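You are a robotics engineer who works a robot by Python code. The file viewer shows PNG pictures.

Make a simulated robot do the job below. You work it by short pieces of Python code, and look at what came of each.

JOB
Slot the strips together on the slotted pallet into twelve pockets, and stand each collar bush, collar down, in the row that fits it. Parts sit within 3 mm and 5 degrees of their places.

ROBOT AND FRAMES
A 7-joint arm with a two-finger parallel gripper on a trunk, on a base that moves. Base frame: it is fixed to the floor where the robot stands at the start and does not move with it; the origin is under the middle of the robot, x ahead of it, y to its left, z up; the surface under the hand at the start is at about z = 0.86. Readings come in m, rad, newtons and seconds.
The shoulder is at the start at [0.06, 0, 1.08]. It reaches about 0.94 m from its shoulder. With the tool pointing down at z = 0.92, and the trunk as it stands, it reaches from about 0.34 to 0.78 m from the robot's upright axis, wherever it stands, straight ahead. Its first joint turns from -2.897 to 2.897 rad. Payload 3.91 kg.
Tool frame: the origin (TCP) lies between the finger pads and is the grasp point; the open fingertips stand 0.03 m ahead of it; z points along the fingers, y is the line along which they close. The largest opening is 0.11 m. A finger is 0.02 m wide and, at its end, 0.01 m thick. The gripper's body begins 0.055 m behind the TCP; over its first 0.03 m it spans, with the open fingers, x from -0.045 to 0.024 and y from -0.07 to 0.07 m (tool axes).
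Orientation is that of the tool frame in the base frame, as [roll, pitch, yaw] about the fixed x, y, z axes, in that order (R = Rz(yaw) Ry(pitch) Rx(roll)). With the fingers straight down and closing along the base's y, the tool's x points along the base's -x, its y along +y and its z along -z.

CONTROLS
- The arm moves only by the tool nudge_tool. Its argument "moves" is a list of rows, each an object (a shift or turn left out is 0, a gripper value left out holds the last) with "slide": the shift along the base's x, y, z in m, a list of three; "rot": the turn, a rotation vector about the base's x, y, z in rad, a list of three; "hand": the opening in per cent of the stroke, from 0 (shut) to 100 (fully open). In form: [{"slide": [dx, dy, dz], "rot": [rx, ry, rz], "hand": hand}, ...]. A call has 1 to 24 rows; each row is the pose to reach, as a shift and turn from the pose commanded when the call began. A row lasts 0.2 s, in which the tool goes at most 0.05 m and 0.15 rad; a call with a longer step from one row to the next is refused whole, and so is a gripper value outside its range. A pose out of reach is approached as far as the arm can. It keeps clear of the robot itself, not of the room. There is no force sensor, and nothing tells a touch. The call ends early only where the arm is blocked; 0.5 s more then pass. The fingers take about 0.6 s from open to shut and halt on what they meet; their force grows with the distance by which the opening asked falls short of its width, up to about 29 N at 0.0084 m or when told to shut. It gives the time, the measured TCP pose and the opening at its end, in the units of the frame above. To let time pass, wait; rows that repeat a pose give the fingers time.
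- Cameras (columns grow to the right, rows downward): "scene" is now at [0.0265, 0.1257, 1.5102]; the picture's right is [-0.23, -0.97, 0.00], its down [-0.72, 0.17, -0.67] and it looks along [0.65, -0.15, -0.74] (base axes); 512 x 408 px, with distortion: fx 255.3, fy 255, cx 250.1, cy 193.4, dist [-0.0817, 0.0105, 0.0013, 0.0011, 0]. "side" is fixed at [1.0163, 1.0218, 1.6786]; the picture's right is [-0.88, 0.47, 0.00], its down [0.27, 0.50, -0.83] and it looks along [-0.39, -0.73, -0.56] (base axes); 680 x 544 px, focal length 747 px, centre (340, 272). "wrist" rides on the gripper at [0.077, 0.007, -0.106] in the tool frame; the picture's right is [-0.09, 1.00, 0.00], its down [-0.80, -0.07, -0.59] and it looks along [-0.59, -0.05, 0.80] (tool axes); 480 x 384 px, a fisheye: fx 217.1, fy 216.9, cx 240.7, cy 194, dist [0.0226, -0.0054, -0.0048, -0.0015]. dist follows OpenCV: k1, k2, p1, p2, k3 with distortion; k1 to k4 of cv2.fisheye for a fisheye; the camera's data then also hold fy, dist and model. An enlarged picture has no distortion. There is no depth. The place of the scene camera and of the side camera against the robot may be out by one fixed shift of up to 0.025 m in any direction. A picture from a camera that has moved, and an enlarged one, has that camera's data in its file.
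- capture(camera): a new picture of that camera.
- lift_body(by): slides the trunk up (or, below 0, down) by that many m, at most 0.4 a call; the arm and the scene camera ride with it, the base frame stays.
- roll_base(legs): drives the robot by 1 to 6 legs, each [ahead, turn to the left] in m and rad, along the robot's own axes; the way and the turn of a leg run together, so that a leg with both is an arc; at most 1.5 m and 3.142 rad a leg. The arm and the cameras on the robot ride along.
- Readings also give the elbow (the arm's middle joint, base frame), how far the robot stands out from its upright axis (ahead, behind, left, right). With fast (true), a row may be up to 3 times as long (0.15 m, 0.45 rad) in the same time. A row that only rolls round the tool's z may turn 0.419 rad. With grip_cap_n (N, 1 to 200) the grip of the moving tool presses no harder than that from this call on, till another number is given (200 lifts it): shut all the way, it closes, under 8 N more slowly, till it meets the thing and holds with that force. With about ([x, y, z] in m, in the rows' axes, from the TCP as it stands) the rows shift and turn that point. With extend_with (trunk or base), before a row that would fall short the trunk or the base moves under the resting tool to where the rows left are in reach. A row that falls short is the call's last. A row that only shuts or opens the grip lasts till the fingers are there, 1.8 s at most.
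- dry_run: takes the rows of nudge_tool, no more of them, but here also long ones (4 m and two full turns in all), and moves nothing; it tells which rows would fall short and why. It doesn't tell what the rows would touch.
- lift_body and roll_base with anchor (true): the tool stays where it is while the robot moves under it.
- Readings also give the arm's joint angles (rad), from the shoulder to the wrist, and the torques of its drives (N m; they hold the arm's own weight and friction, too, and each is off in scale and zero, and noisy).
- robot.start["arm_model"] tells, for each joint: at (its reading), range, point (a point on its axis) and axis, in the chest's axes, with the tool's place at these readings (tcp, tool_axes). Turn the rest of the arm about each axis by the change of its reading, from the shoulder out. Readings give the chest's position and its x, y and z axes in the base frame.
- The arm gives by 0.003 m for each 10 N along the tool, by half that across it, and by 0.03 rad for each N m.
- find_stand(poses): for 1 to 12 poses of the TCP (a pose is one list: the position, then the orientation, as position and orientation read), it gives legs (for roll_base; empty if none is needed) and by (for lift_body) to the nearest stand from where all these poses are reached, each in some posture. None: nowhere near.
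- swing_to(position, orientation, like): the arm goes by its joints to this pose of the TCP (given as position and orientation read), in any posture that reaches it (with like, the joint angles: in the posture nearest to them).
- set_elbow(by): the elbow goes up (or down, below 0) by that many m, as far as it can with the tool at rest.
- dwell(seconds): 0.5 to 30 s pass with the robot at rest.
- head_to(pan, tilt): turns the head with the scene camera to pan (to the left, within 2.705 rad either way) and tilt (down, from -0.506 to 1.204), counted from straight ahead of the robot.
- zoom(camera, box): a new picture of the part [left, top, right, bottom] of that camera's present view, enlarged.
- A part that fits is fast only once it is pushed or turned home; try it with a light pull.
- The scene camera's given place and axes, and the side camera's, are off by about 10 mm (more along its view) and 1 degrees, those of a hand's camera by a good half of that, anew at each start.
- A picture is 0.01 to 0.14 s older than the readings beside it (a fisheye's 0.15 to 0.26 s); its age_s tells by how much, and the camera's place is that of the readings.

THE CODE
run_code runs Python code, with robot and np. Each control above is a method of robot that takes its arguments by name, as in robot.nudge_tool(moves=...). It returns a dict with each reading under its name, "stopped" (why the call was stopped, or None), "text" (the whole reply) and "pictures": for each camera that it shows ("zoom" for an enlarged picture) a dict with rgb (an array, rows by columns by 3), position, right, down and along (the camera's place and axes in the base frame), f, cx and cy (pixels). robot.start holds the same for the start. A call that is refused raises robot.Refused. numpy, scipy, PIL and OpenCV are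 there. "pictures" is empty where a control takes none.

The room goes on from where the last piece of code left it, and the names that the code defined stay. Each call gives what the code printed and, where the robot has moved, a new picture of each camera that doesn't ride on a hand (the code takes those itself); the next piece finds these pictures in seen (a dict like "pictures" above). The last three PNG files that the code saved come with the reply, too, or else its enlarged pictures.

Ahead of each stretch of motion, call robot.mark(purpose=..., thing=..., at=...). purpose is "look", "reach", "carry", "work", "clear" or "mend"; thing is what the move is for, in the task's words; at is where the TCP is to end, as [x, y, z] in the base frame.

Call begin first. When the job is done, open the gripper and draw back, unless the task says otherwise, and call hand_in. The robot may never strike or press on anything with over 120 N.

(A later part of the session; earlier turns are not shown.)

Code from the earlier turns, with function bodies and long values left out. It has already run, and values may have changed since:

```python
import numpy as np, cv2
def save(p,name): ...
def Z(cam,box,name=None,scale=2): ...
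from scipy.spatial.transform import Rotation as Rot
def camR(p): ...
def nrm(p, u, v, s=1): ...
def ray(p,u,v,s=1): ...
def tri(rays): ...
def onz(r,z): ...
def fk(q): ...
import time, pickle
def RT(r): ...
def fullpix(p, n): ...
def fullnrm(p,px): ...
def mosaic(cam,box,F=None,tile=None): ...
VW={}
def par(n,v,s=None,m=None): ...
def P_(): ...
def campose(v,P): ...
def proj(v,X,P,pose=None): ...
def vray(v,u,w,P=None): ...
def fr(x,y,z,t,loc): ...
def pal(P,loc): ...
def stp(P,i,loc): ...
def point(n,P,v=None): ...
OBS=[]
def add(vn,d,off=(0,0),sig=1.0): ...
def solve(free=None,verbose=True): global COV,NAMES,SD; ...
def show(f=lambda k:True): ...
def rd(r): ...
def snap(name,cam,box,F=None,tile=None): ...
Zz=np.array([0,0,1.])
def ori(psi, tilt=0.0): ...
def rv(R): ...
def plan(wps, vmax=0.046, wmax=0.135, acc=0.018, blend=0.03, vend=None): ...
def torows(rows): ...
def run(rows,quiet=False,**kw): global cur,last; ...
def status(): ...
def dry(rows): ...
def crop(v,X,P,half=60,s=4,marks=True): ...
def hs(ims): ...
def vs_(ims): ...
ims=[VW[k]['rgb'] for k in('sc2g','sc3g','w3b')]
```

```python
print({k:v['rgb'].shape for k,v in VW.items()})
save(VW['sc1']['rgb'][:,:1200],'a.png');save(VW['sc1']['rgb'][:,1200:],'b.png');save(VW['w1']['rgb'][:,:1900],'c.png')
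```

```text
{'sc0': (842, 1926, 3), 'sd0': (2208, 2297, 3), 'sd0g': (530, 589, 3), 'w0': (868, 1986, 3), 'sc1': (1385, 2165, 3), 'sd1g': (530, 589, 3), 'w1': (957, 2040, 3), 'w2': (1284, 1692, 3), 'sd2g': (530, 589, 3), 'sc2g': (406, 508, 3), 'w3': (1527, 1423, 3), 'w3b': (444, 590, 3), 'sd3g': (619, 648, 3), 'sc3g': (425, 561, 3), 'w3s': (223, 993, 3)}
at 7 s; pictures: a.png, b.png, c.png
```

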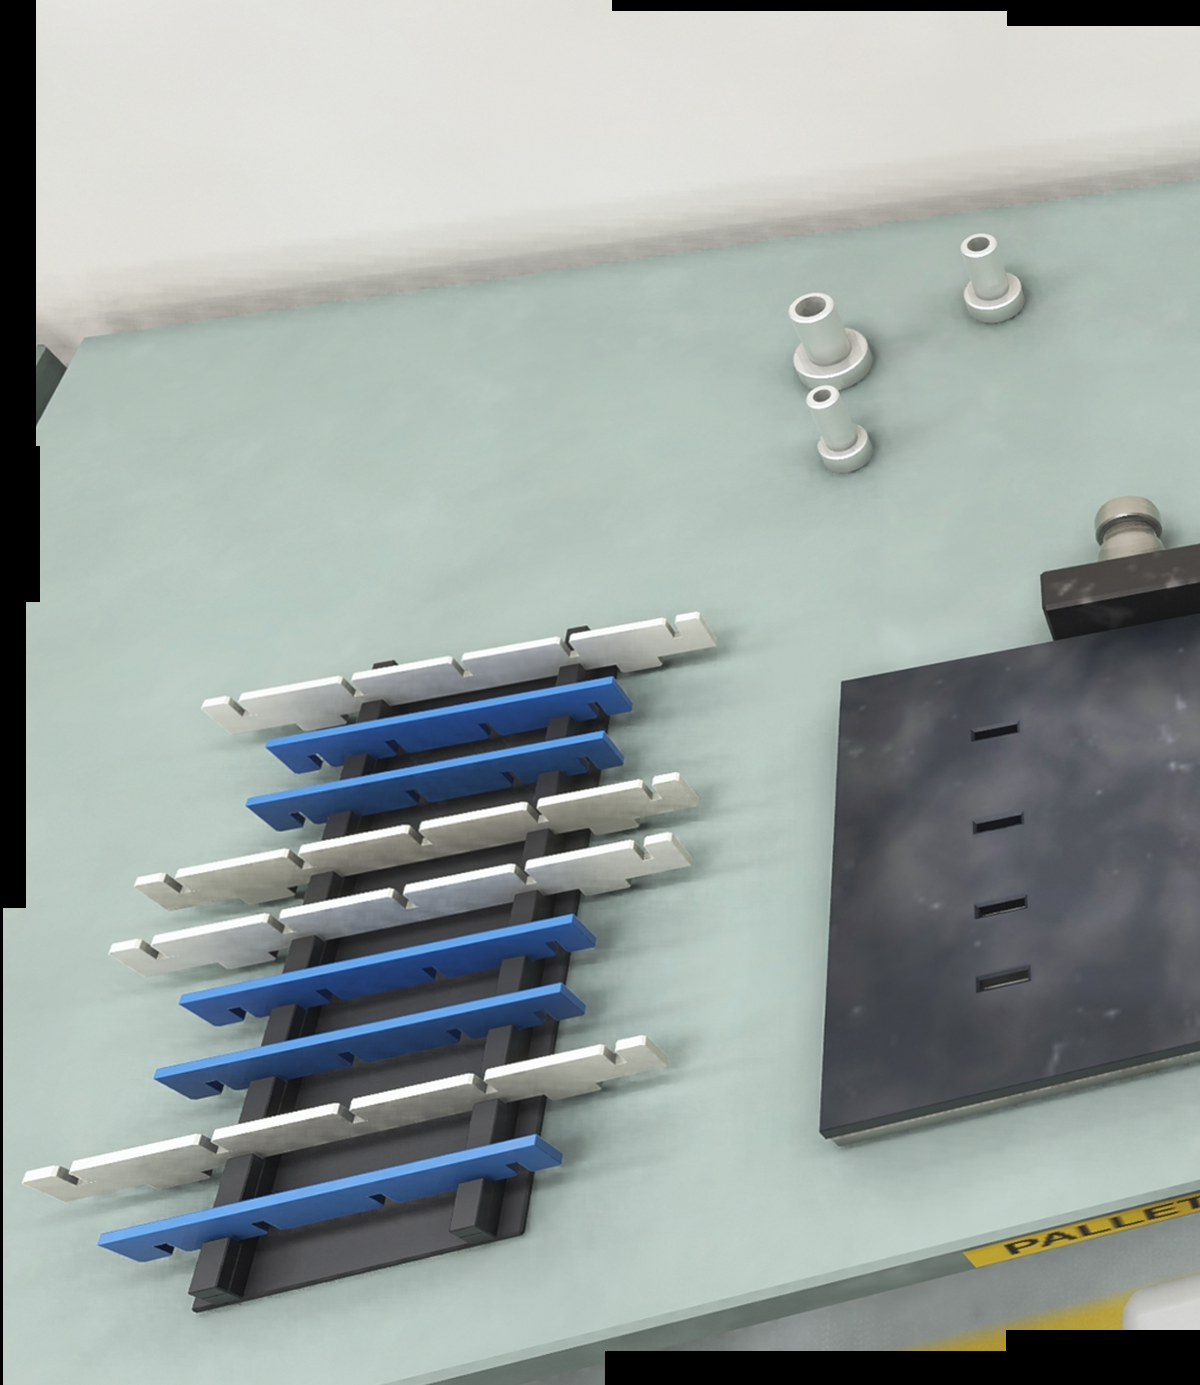

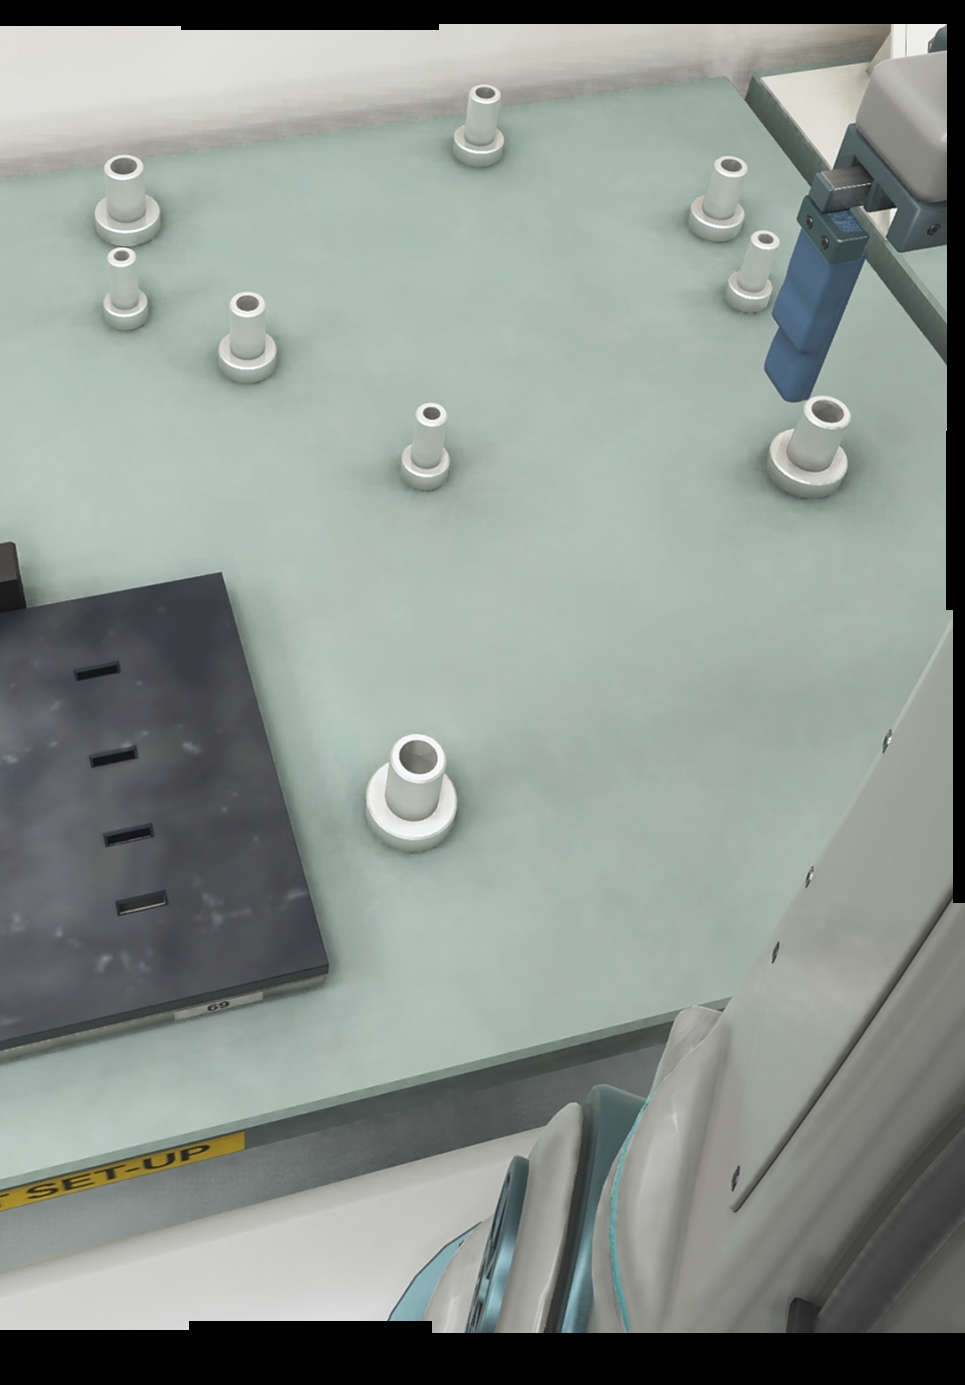

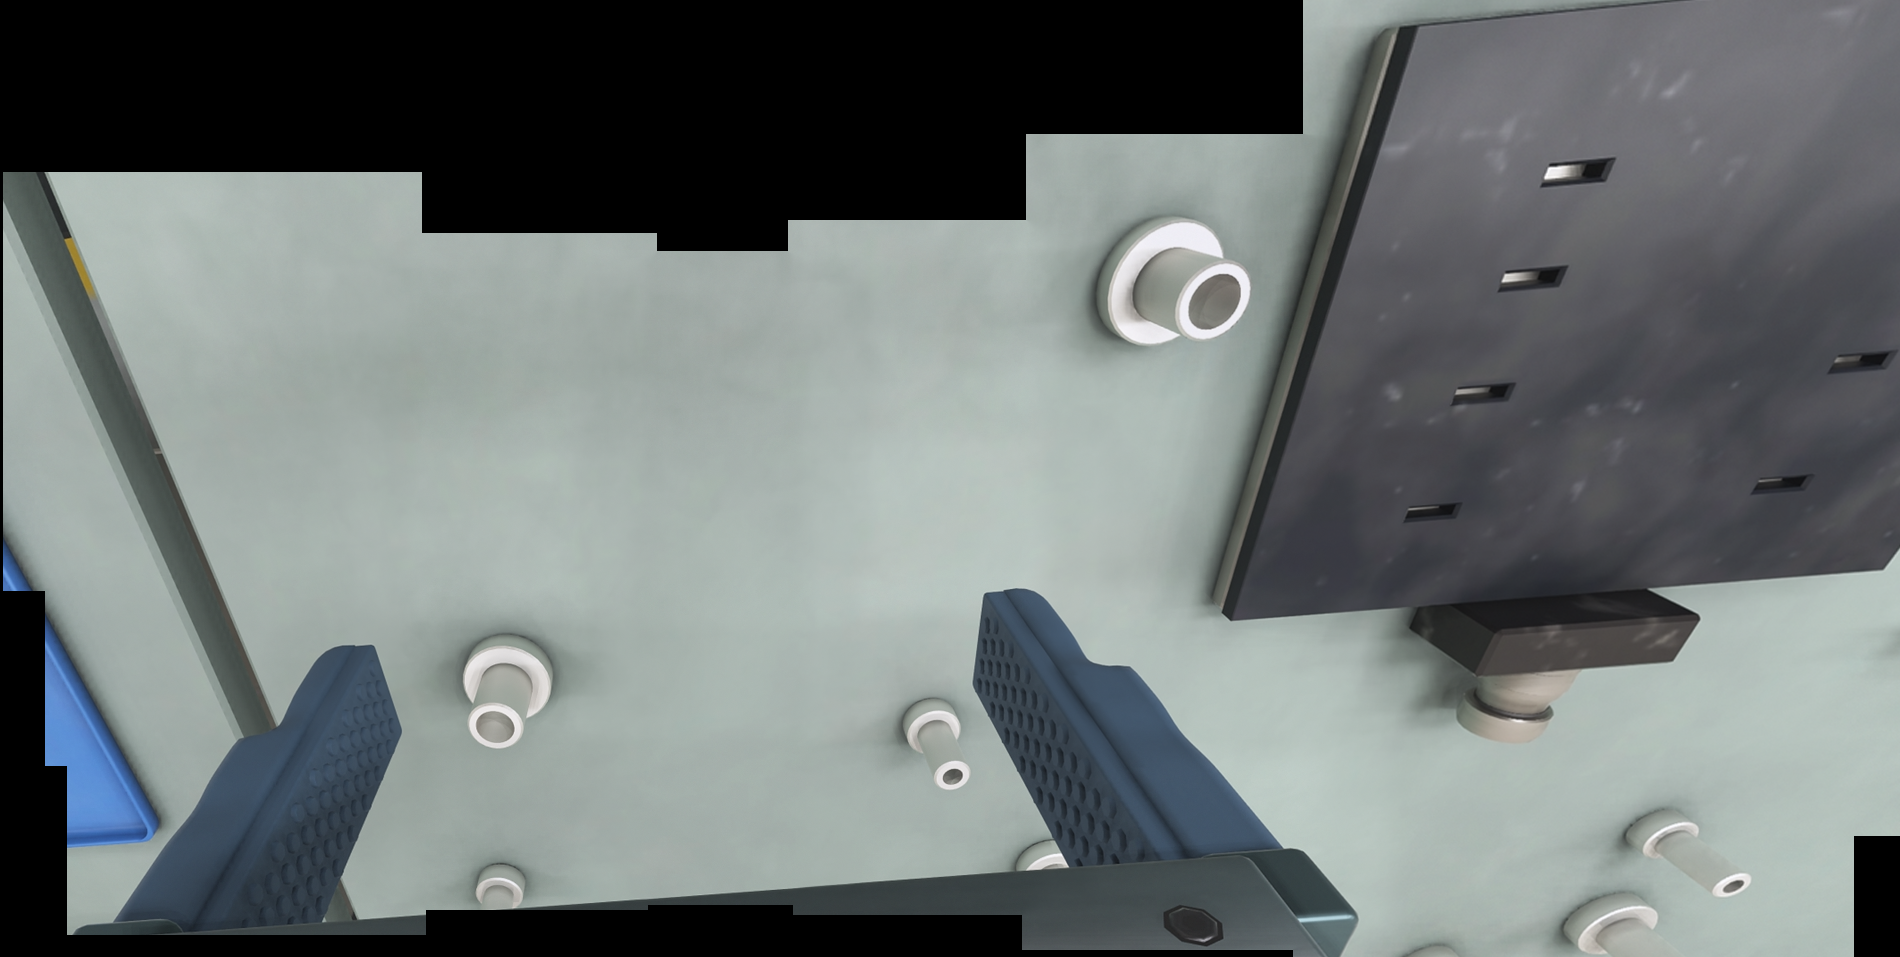

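```python
def T_of(R,p): T=np.eye(4);T[:3,:3]=R;T[:3,3]=p;return T
def camT(v): return T_of(camR(v),np.array(v['position']))
ms=[np.linalg.inv(RT(VW[k]['read']))@camT(VW[k]) for k in('w0','w1','w2','w3')]
MOUNT=T_of(Rot.from_matrix([m[:3,:3] for m in ms]).mean().as_matrix(),np.mean([m[:3,3] for m in ms],0))
STOP={}
def newstop(k,v,sp=0.0004,sa=0.001):
    STOP[k]=dict(Tc=camT(v)@np.linalg.inv(MOUNT),Tr=RT(v['read']),read=v['read'])
    for a in 'xyz':
        par(f'T{k}_d{a}',0.,sp);par(f'T{k}_a{a}',0.,sa);par(f'S{k}_d{a}',0.,sp);par(f'S{k}_a{a}',0.,sa)
for k in range(4): newstop(k,VW[f'w{k}'])
for n,v in VW.items(): v['stop']=int([c for c in n if c.isdigit()][0])
def dT(P,pre): return Rot.from_rotvec([P[pre+'_ax'],P[pre+'_ay'],P[pre+'_az']]).as_matrix(),np.array([P[pre+'_dx'],P[pre+'_dy'],P[pre+'_dz']])
_tc={}
def toolT(P,k):
    key=(k,)+tuple(P[f'T{k}_{b}{a}'] for b in 'da' for a in 'xyz')
    if key not in _tc:
        if len(_tc)>5000:_tc.clear()
        R,d=dT(P,f'T{k}');T=STOP[k]['Tc'];_tc[key]=T_of(R@T[:3,:3],T[:3,3]+d)
    return _tc[key]
def campose(v,P):
    c=v['cam'];k=v['stop']
    if c=='wrist': T=toolT(P,k)@MOUNT;R=T[:3,:3];o=T[:3,3]
    else:
        if 'R0' not in v: v['R0']=camR(v)
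        R=v['R0'];o=v['position']+[P['shx'],P['shy'],P['shz']]
        if c=='scene': dR,d=dT(P,f'S{k}');R=dR@R;o=o+d
    return R@Rot.from_rotvec([P[c+'_rx'],P[c+'_ry'],P[c+'_rz']]).as_matrix(),o+R@np.array([P[c+'_tx'],P[c+'_ty'],P[c+'_tz']])
par('gx',0.0195);par('gy1',0.031);par('gy2',0.056);par('gz',-0.063);par('sc',0.001,0.001)
_point0=point
def tl(P,k,loc): T=toolT(P,k);return np.atleast_2d(loc)@T[:3,:3].T+T[:3,3]
def point(n,P,v=None):
    if n[0]=='g': # g<sx><sy><1/2>
        sx,sy=[1 if a=='+' else -1 for a in n[1:3]];return tl(P,v['stop'],[sx*P['gx'],sy*P['gy'+n[3]],P['gz']])[0]
    if n[0]=='f':
        sx,sy=[1 if a=='+' else -1 for a in n[1:3]];return tl(P,v['stop'],[sx*P['fx'],sy*v['read']['opening']/2,P['fz']])[0]
    return _point0(n,P,v)
add('sc1',{'FL':(841,681.5),'NL':(820,1130),'L4':(995,731),'L3':(998,823),'L2':(1001,906),'L1':(1003,979),'bA':(810,306),'bB':(822,395.5),'bC':(978,244)})
add('sc1',{'FR':(221.5,572.5),'NR':(328,963),'R4':(97,671),'R3':(113.5,756.5),'R2':(128.5,834.5),'R1':(141.5,903),'bD':(123.5,165.5),'bE':(121.5,256),'bF':(247,303),'bG':(431,413),'bH':(485,93),'bI':(731,165.5),'bJ':(765,239),'bK':(827,412),'bL':(418,757)},off=(1200,0))
add('sc1',{'k1LTc':(100,1238),'k1RTc':(535,1139),'k3LTc':(155,1073),'k3RTc':(562,987),'k4LTc':(180,998),'k4RTc':(574,917),'k7LTc':(247,802),'k7RTc':(604,734),'k8LTc':(267,743),'k8RTc':(614,680),
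'k2LTc':(24,1177),'k2RTc':(646,1038),'k5LTc':(110,948),'k5RTc':(672,835),'k6LTc':(135,880),'k6RTc':(679,775),'k9LTc':(202,704),'k9RTc':(699,614)},sig=2)
add('w1',{'FR':(1231,620),'FL':(1884,569),'NR':(1418,27),'R1':(1578,172.5),'R2':(1533,278),'R3':(1483,393.5),'R4':(1433,512),'L3':(1862,361),'L4':(1782,483.5),'bL':(1215,301),'bK':(495,727),'bG':(952,776),'bE':(1733,886)},sig=1.5)
add('w2',{'FR':(174,759),'NL':(1384,934),'R1':(830,438),'R2':(723,561),'R3':(608,693),'R4':(490.5,827.5),'L1':(1136.5,877),'L2':(1038.5,951),'L4':(815.5,1120)},sig=1.5)
add('w3',{'FL':(316,495),'k8RTc':(279,1089),'k7RTc':(409,1077),'k4RTc':(809,1040),'k3RTc':(944,1028),'k1LTc':(958,1490),'k9RTc':(128,927),'k6RTc':(563,884),'k5RTc':(711,869),'k2RTc':(1165,826)},sig=2)
add('w3b',{'bA':(1333-1069,334),'bB':(1499-1069,283)},sig=1.5)
add('w3s',{'g+-2':(93,138),'g+-1':(267,125),'g++1':(704,94),'g++2':(890,81)},sig=2)
add('sd3g',{'g--2':(1296-1178,218+90),'g--1':(1388-1178,209+90),'g-+1':(1609-1178,185+90),'g-+2':(1698-1178,176+90)})
add('sd2g',{'g--2':(686-589,171),'g-+1':(895-589,231),'g-+2':(958-589,249)})
add('sd0g',{'g-+1':(239,170),'g-+2':(270,190)},sig=1.5)
add('sc0',{'g++2':(1697,246),'g++1':(1753,236)});add('sc1',{'g++2':(2134,229)})
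add('sc2g',{'g++2':(245,199),'g++1':(278,161),'g+-1':(348,72)},sig=1.5)
add('sc3g',{'g++2':(796-508,262),'g++1':(805-508,225),'g+-1':(829-508,136),'g+-2':(838-508,103)},sig=1.5)
add('w2',{'f+-':(444,1005),'f--':(465,1092),'f++':(837,971),'f-+':(831,1060)},sig=4)
add('sd3g',{'f--':(1443-1178,473+90),'f-+':(1585-1178,457+90)},sig=4)
t0=time.time();solve();print(time.time()-t0);show()
```

```text
big w0 f++ [-6.1  0.8]
  big w1 bE [-560.8   99.3]
  big w2 f+- [12.5 -0.5]
  big w2 f-- [12.2  0. ]
  big w2 f++ [-16.1   2.1]
  big w2 f-+ [-13.   4.]
cost 940.7331704946783 n 578
17.852017402648926
side_rx=-2.0±0.6  side_tx=-6.0±2.9  side_ry=-9.0±0.9  side_ty=-1.3±6.3  side_rz=-4.4±0.7  side_tz=11.7±4.9  scene_rx=9.5±1.1  scene_tx=-6.7±2.4  scene_ry=12.3±1.3  scene_ty=-3.0±5.3  scene_rz=3.7±1.0  scene_tz=-10.0±5.8  wrist_rx=0.2±1.3  wrist_tx=-1.8±0.2  wrist_ry=16.1±1.0  wrist_ty=1.7±0.4  wrist_rz=9.5±1.0  wrist_tz=-13.2±0.6  shx=-9.1±2.7  shy=5.4±2.3  shz=13.1±7.5  px=499.9±0.3  py=51.5±0.3  pz=880.7±0.7  pth=-316.8±1.1  pa=109.4±0.1  pb=149.4±0.2  s1=-62.8±0.2  s2=-28.9±0.2  s3=13.0±0.2  s4=62.9±0.2  sv=74.9±0.1  sw=4.0±1000.0  sl=11.0±1000.0  tz=860.0±4.0  bh=51.0±4.1  bxA=895.6±0.6  byA=98.3±0.6  bxB=819.4±0.6  byB=112.8±0.5  bxC=898.6±0.6  byC=-6.2±0.6  bxD=855.6±0.7  byD=-226.7±0.7  bxE=777.9±0.6  byE=-183.5±0.6  bxF=701.3±0.6  byF=-228.3±0.6  bxG=570.9±0.5  byG=-270.2±0.5  bxH=797.3±0.8  byH=-480.6±0.9  bxI=647.9±0.8  byI=-571.4±1.0  bxJ=582.3±0.7  byJ=-537.9±0.9  bxK=456.3±0.6  byK=-462.0±0.7  bxL=399.0±0.4  byL=-137.8±0.4  kx1=513.6±0.6  ky1=393.4±0.5  kt1=-0.9±3.0  kx2=543.2±0.6  ky2=383.8±0.5  kt2=0.7±2.5  kx3=572.6±0.6  ky3=374.3±0.5  kt3=0.8±3.1  kx4=602.0±0.6  ky4=364.5±0.5  kt4=0.5±3.1  kx5=631.3±0.6  ky5=354.8±0.5  kt5=-0.6±2.6  kx6=660.6±0.6  ky6=345.1±0.5  kt6=-0.6±2.6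  kx7=690.0±0.6  ky7=335.6±0.5  kt7=0.6±3.1  kx8=719.4±0.6  ky8=325.8±0.5  kt8=0.2±2.9  kx9=748.7±0.6  ky9=316.3±0.5  kt9=-0.7±2.4  rth=-317.4±2.2  kzw=898.0±0.8  kzb=898.8±0.8  Lw=113.8±0.2  Lb=76.7±0.2  th=5.1±0.9  hw=24.7±0.6  hb=24.6±0.6  fz=30.1±0.5  fx=9.6±0.2  T0_dx=0.0±0.3  T0_ax=-0.6±0.8  S0_dx=0.0±0.4  S0_ax=0.2±0.8  T0_dy=-0.1±0.3  T0_ay=-0.4±0.8  S0_dy=0.0±0.4  S0_ay=0.1±0.7  T0_dz=-0.7±0.3  T0_az=0.7±0.8  S0_dz=0.1±0.3  S0_az=0.0±0.7  T1_dx=-0.1±0.3  T1_ax=0.8±0.9  S1_dx=0.0±0.4  S1_ax=-0.1±0.7  T1_dy=0.3±0.4  T1_ay=0.0±0.8  S1_dy=0.1±0.4  S1_ay=-0.2±0.7  T1_dz=0.4±0.4  T1_az=-0.2±0.8  S1_dz=-0.1±0.3  S1_az=0.1±0.7  T2_dx=0.8±0.3  T2_ax=-0.4±0.9  S2_dx=-0.1±0.4  S2_ax=-0.3±0.9  T2_dy=-0.3±0.3  T2_ay=0.8±0.9  S2_dy=-0.1±0.4  S2_ay=0.2±0.8  T2_dz=-0.2±0.3  T2_az=-0.8±0.9  S2_dz=-0.0±0.4  S2_az=-0.3±0.9  T3_dx=-0.5±0.5  T3_ax=-0.2±0.9  S3_dx=0.0±0.4  S3_ax=0.2±0.9  T3_dy=0.1±0.4  T3_ay=-0.1±0.8  S3_dy=0.1±0.4  S3_ay=-0.0±0.7  T3_dz=0.5±0.3  T3_az=-0.1±0.8  S3_dz=0.0±0.4  S3_az=0.2±0.9  gx=22.8±0.3  gy1=25.2±0.1  gy2=45.9±0.1  gz=-63.1±0.7  sc=1.0±1.0
at 7 s; pictures: none, as the robot has not moved
```

```python
OBS[:]=[(vn,'bB' if (vn,n)==('w1','bE') else n,px,s) for vn,n,px,s in OBS if not(vn=='w2' and n[0]=='f')]
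solve();show(lambda k:k[0] not in 'TSbk' or k in('bh','kzw','kzb'))
P=P_()
def rectify(v,o,ax,ay,xr,yr,res=0.0001,P=None,grid=0.005):
    P=P or P_();xs=np.arange(xr[0],xr[1],res);ys=np.arange(yr[1],yr[0],-res)
    X=o+xs[None,:,None]*ax+ys[:,None,None]*ay
    px=proj(v,X.reshape(-1,3),P).reshape(len(ys),len(xs),2).astype(np.float32)
    im=cv2.remap(v['rgb'],px[...,0],px[...,1],cv2.INTER_CUBIC)
    if grid:
        for g in np.arange(np.ceil(xr[0]/grid),xr[1]/grid):
            x=int(round((g*grid-xr[0])/res));cv2.line(im,(x,0),(x,10 if g%2 else 18),(255,0,0),1)
            if g%2==0: cv2.putText(im,f'{g*grid*1000:.0f}',(x+2,28),0,0.4,(255,0,0),1)
        for g in np.arange(np.ceil(yr[0]/grid),yr[1]/grid):
            y=int(round((yr[1]-g*grid)/res));cv2.line(im,(0,y),(12,y),(255,0,0),1);cv2.putText(im,f'{g*grid*1000:.0f}',(14,y+4),0,0.4,(255,0,0),1)
    return im
def face(vn,i,side=-1,xr=(-0.12,0.12),res=0.000135):
    o=stp(P,i,[side*0.0025,0,0])[0];ay=stp(P,i,[side*0.0025,1,0])[0]-o
    return rectify(VW[vn],o,-ay,Zz,xr,(-0.036,0.008),res)
save(vs_([face('sc0',2),face('sc0',1),face('sc1',9),face('w3',2,1),face('w3',3,1)]),'a.png')
save(vs_([face('sc0',i) for i in (1,3,4,7,8)]),'b.png')
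o=pal(P,[P['s2'],-P['sv'],0])[0];Up=pal(P,[1,0,0])[0]-pal(P,[0,0,0])[0];Vp=np.cross(Zz,Up)
save(vs_([rectify(VW[k],o,Vp,Up,(-0.02,0.02),(-0.008,0.008),0.00004,grid=0.001*2) for k in('w2','sd0','w0')]),'c.png')
```

```text
big w0 f++ [-6.4  0.7]
cost 51.53713038864833 n 570
side_rx=-2.1±0.6  side_tx=-6.3±2.9  side_ry=-9.1±0.9  side_ty=-1.1±6.3  side_rz=-4.3±0.7  side_tz=11.0±4.9  scene_rx=9.6±1.1  scene_tx=-7.0±2.4  scene_ry=12.6±1.2  scene_ty=-3.1±5.3  scene_rz=3.7±1.0  scene_tz=-9.9±5.8  wrist_rx=0.0±1.3  wrist_tx=-1.8±0.2  wrist_ry=16.0±1.0  wrist_ty=1.7±0.4  wrist_rz=9.4±1.0  wrist_tz=-13.4±0.6  shx=-9.5±2.7  shy=5.4±2.3  shz=13.4±7.5  px=499.9±0.3  py=51.5±0.3  pz=880.7±0.7  pth=-316.8±1.1  pa=109.5±0.1  pb=149.5±0.2  s1=-62.9±0.2  s2=-28.9±0.2  s3=13.0±0.2  s4=63.0±0.2  sv=74.9±0.1  sw=4.0±1000.0  sl=11.0±1000.0  tz=860.0±4.0  bh=51.0±4.1  rth=-317.4±2.2  kzw=898.0±0.8  kzb=898.8±0.8  Lw=113.9±0.2  Lb=76.7±0.2  th=5.1±0.9  hw=24.7±0.6  hb=24.6±0.6  fz=30.1±0.5  fx=9.6±0.3  gx=22.9±0.3  gy1=25.2±0.1  gy2=45.9±0.1  gz=-63.3±0.7  sc=1.0±1.0
at 7 s; pictures: a.png, b.png, c.png
```

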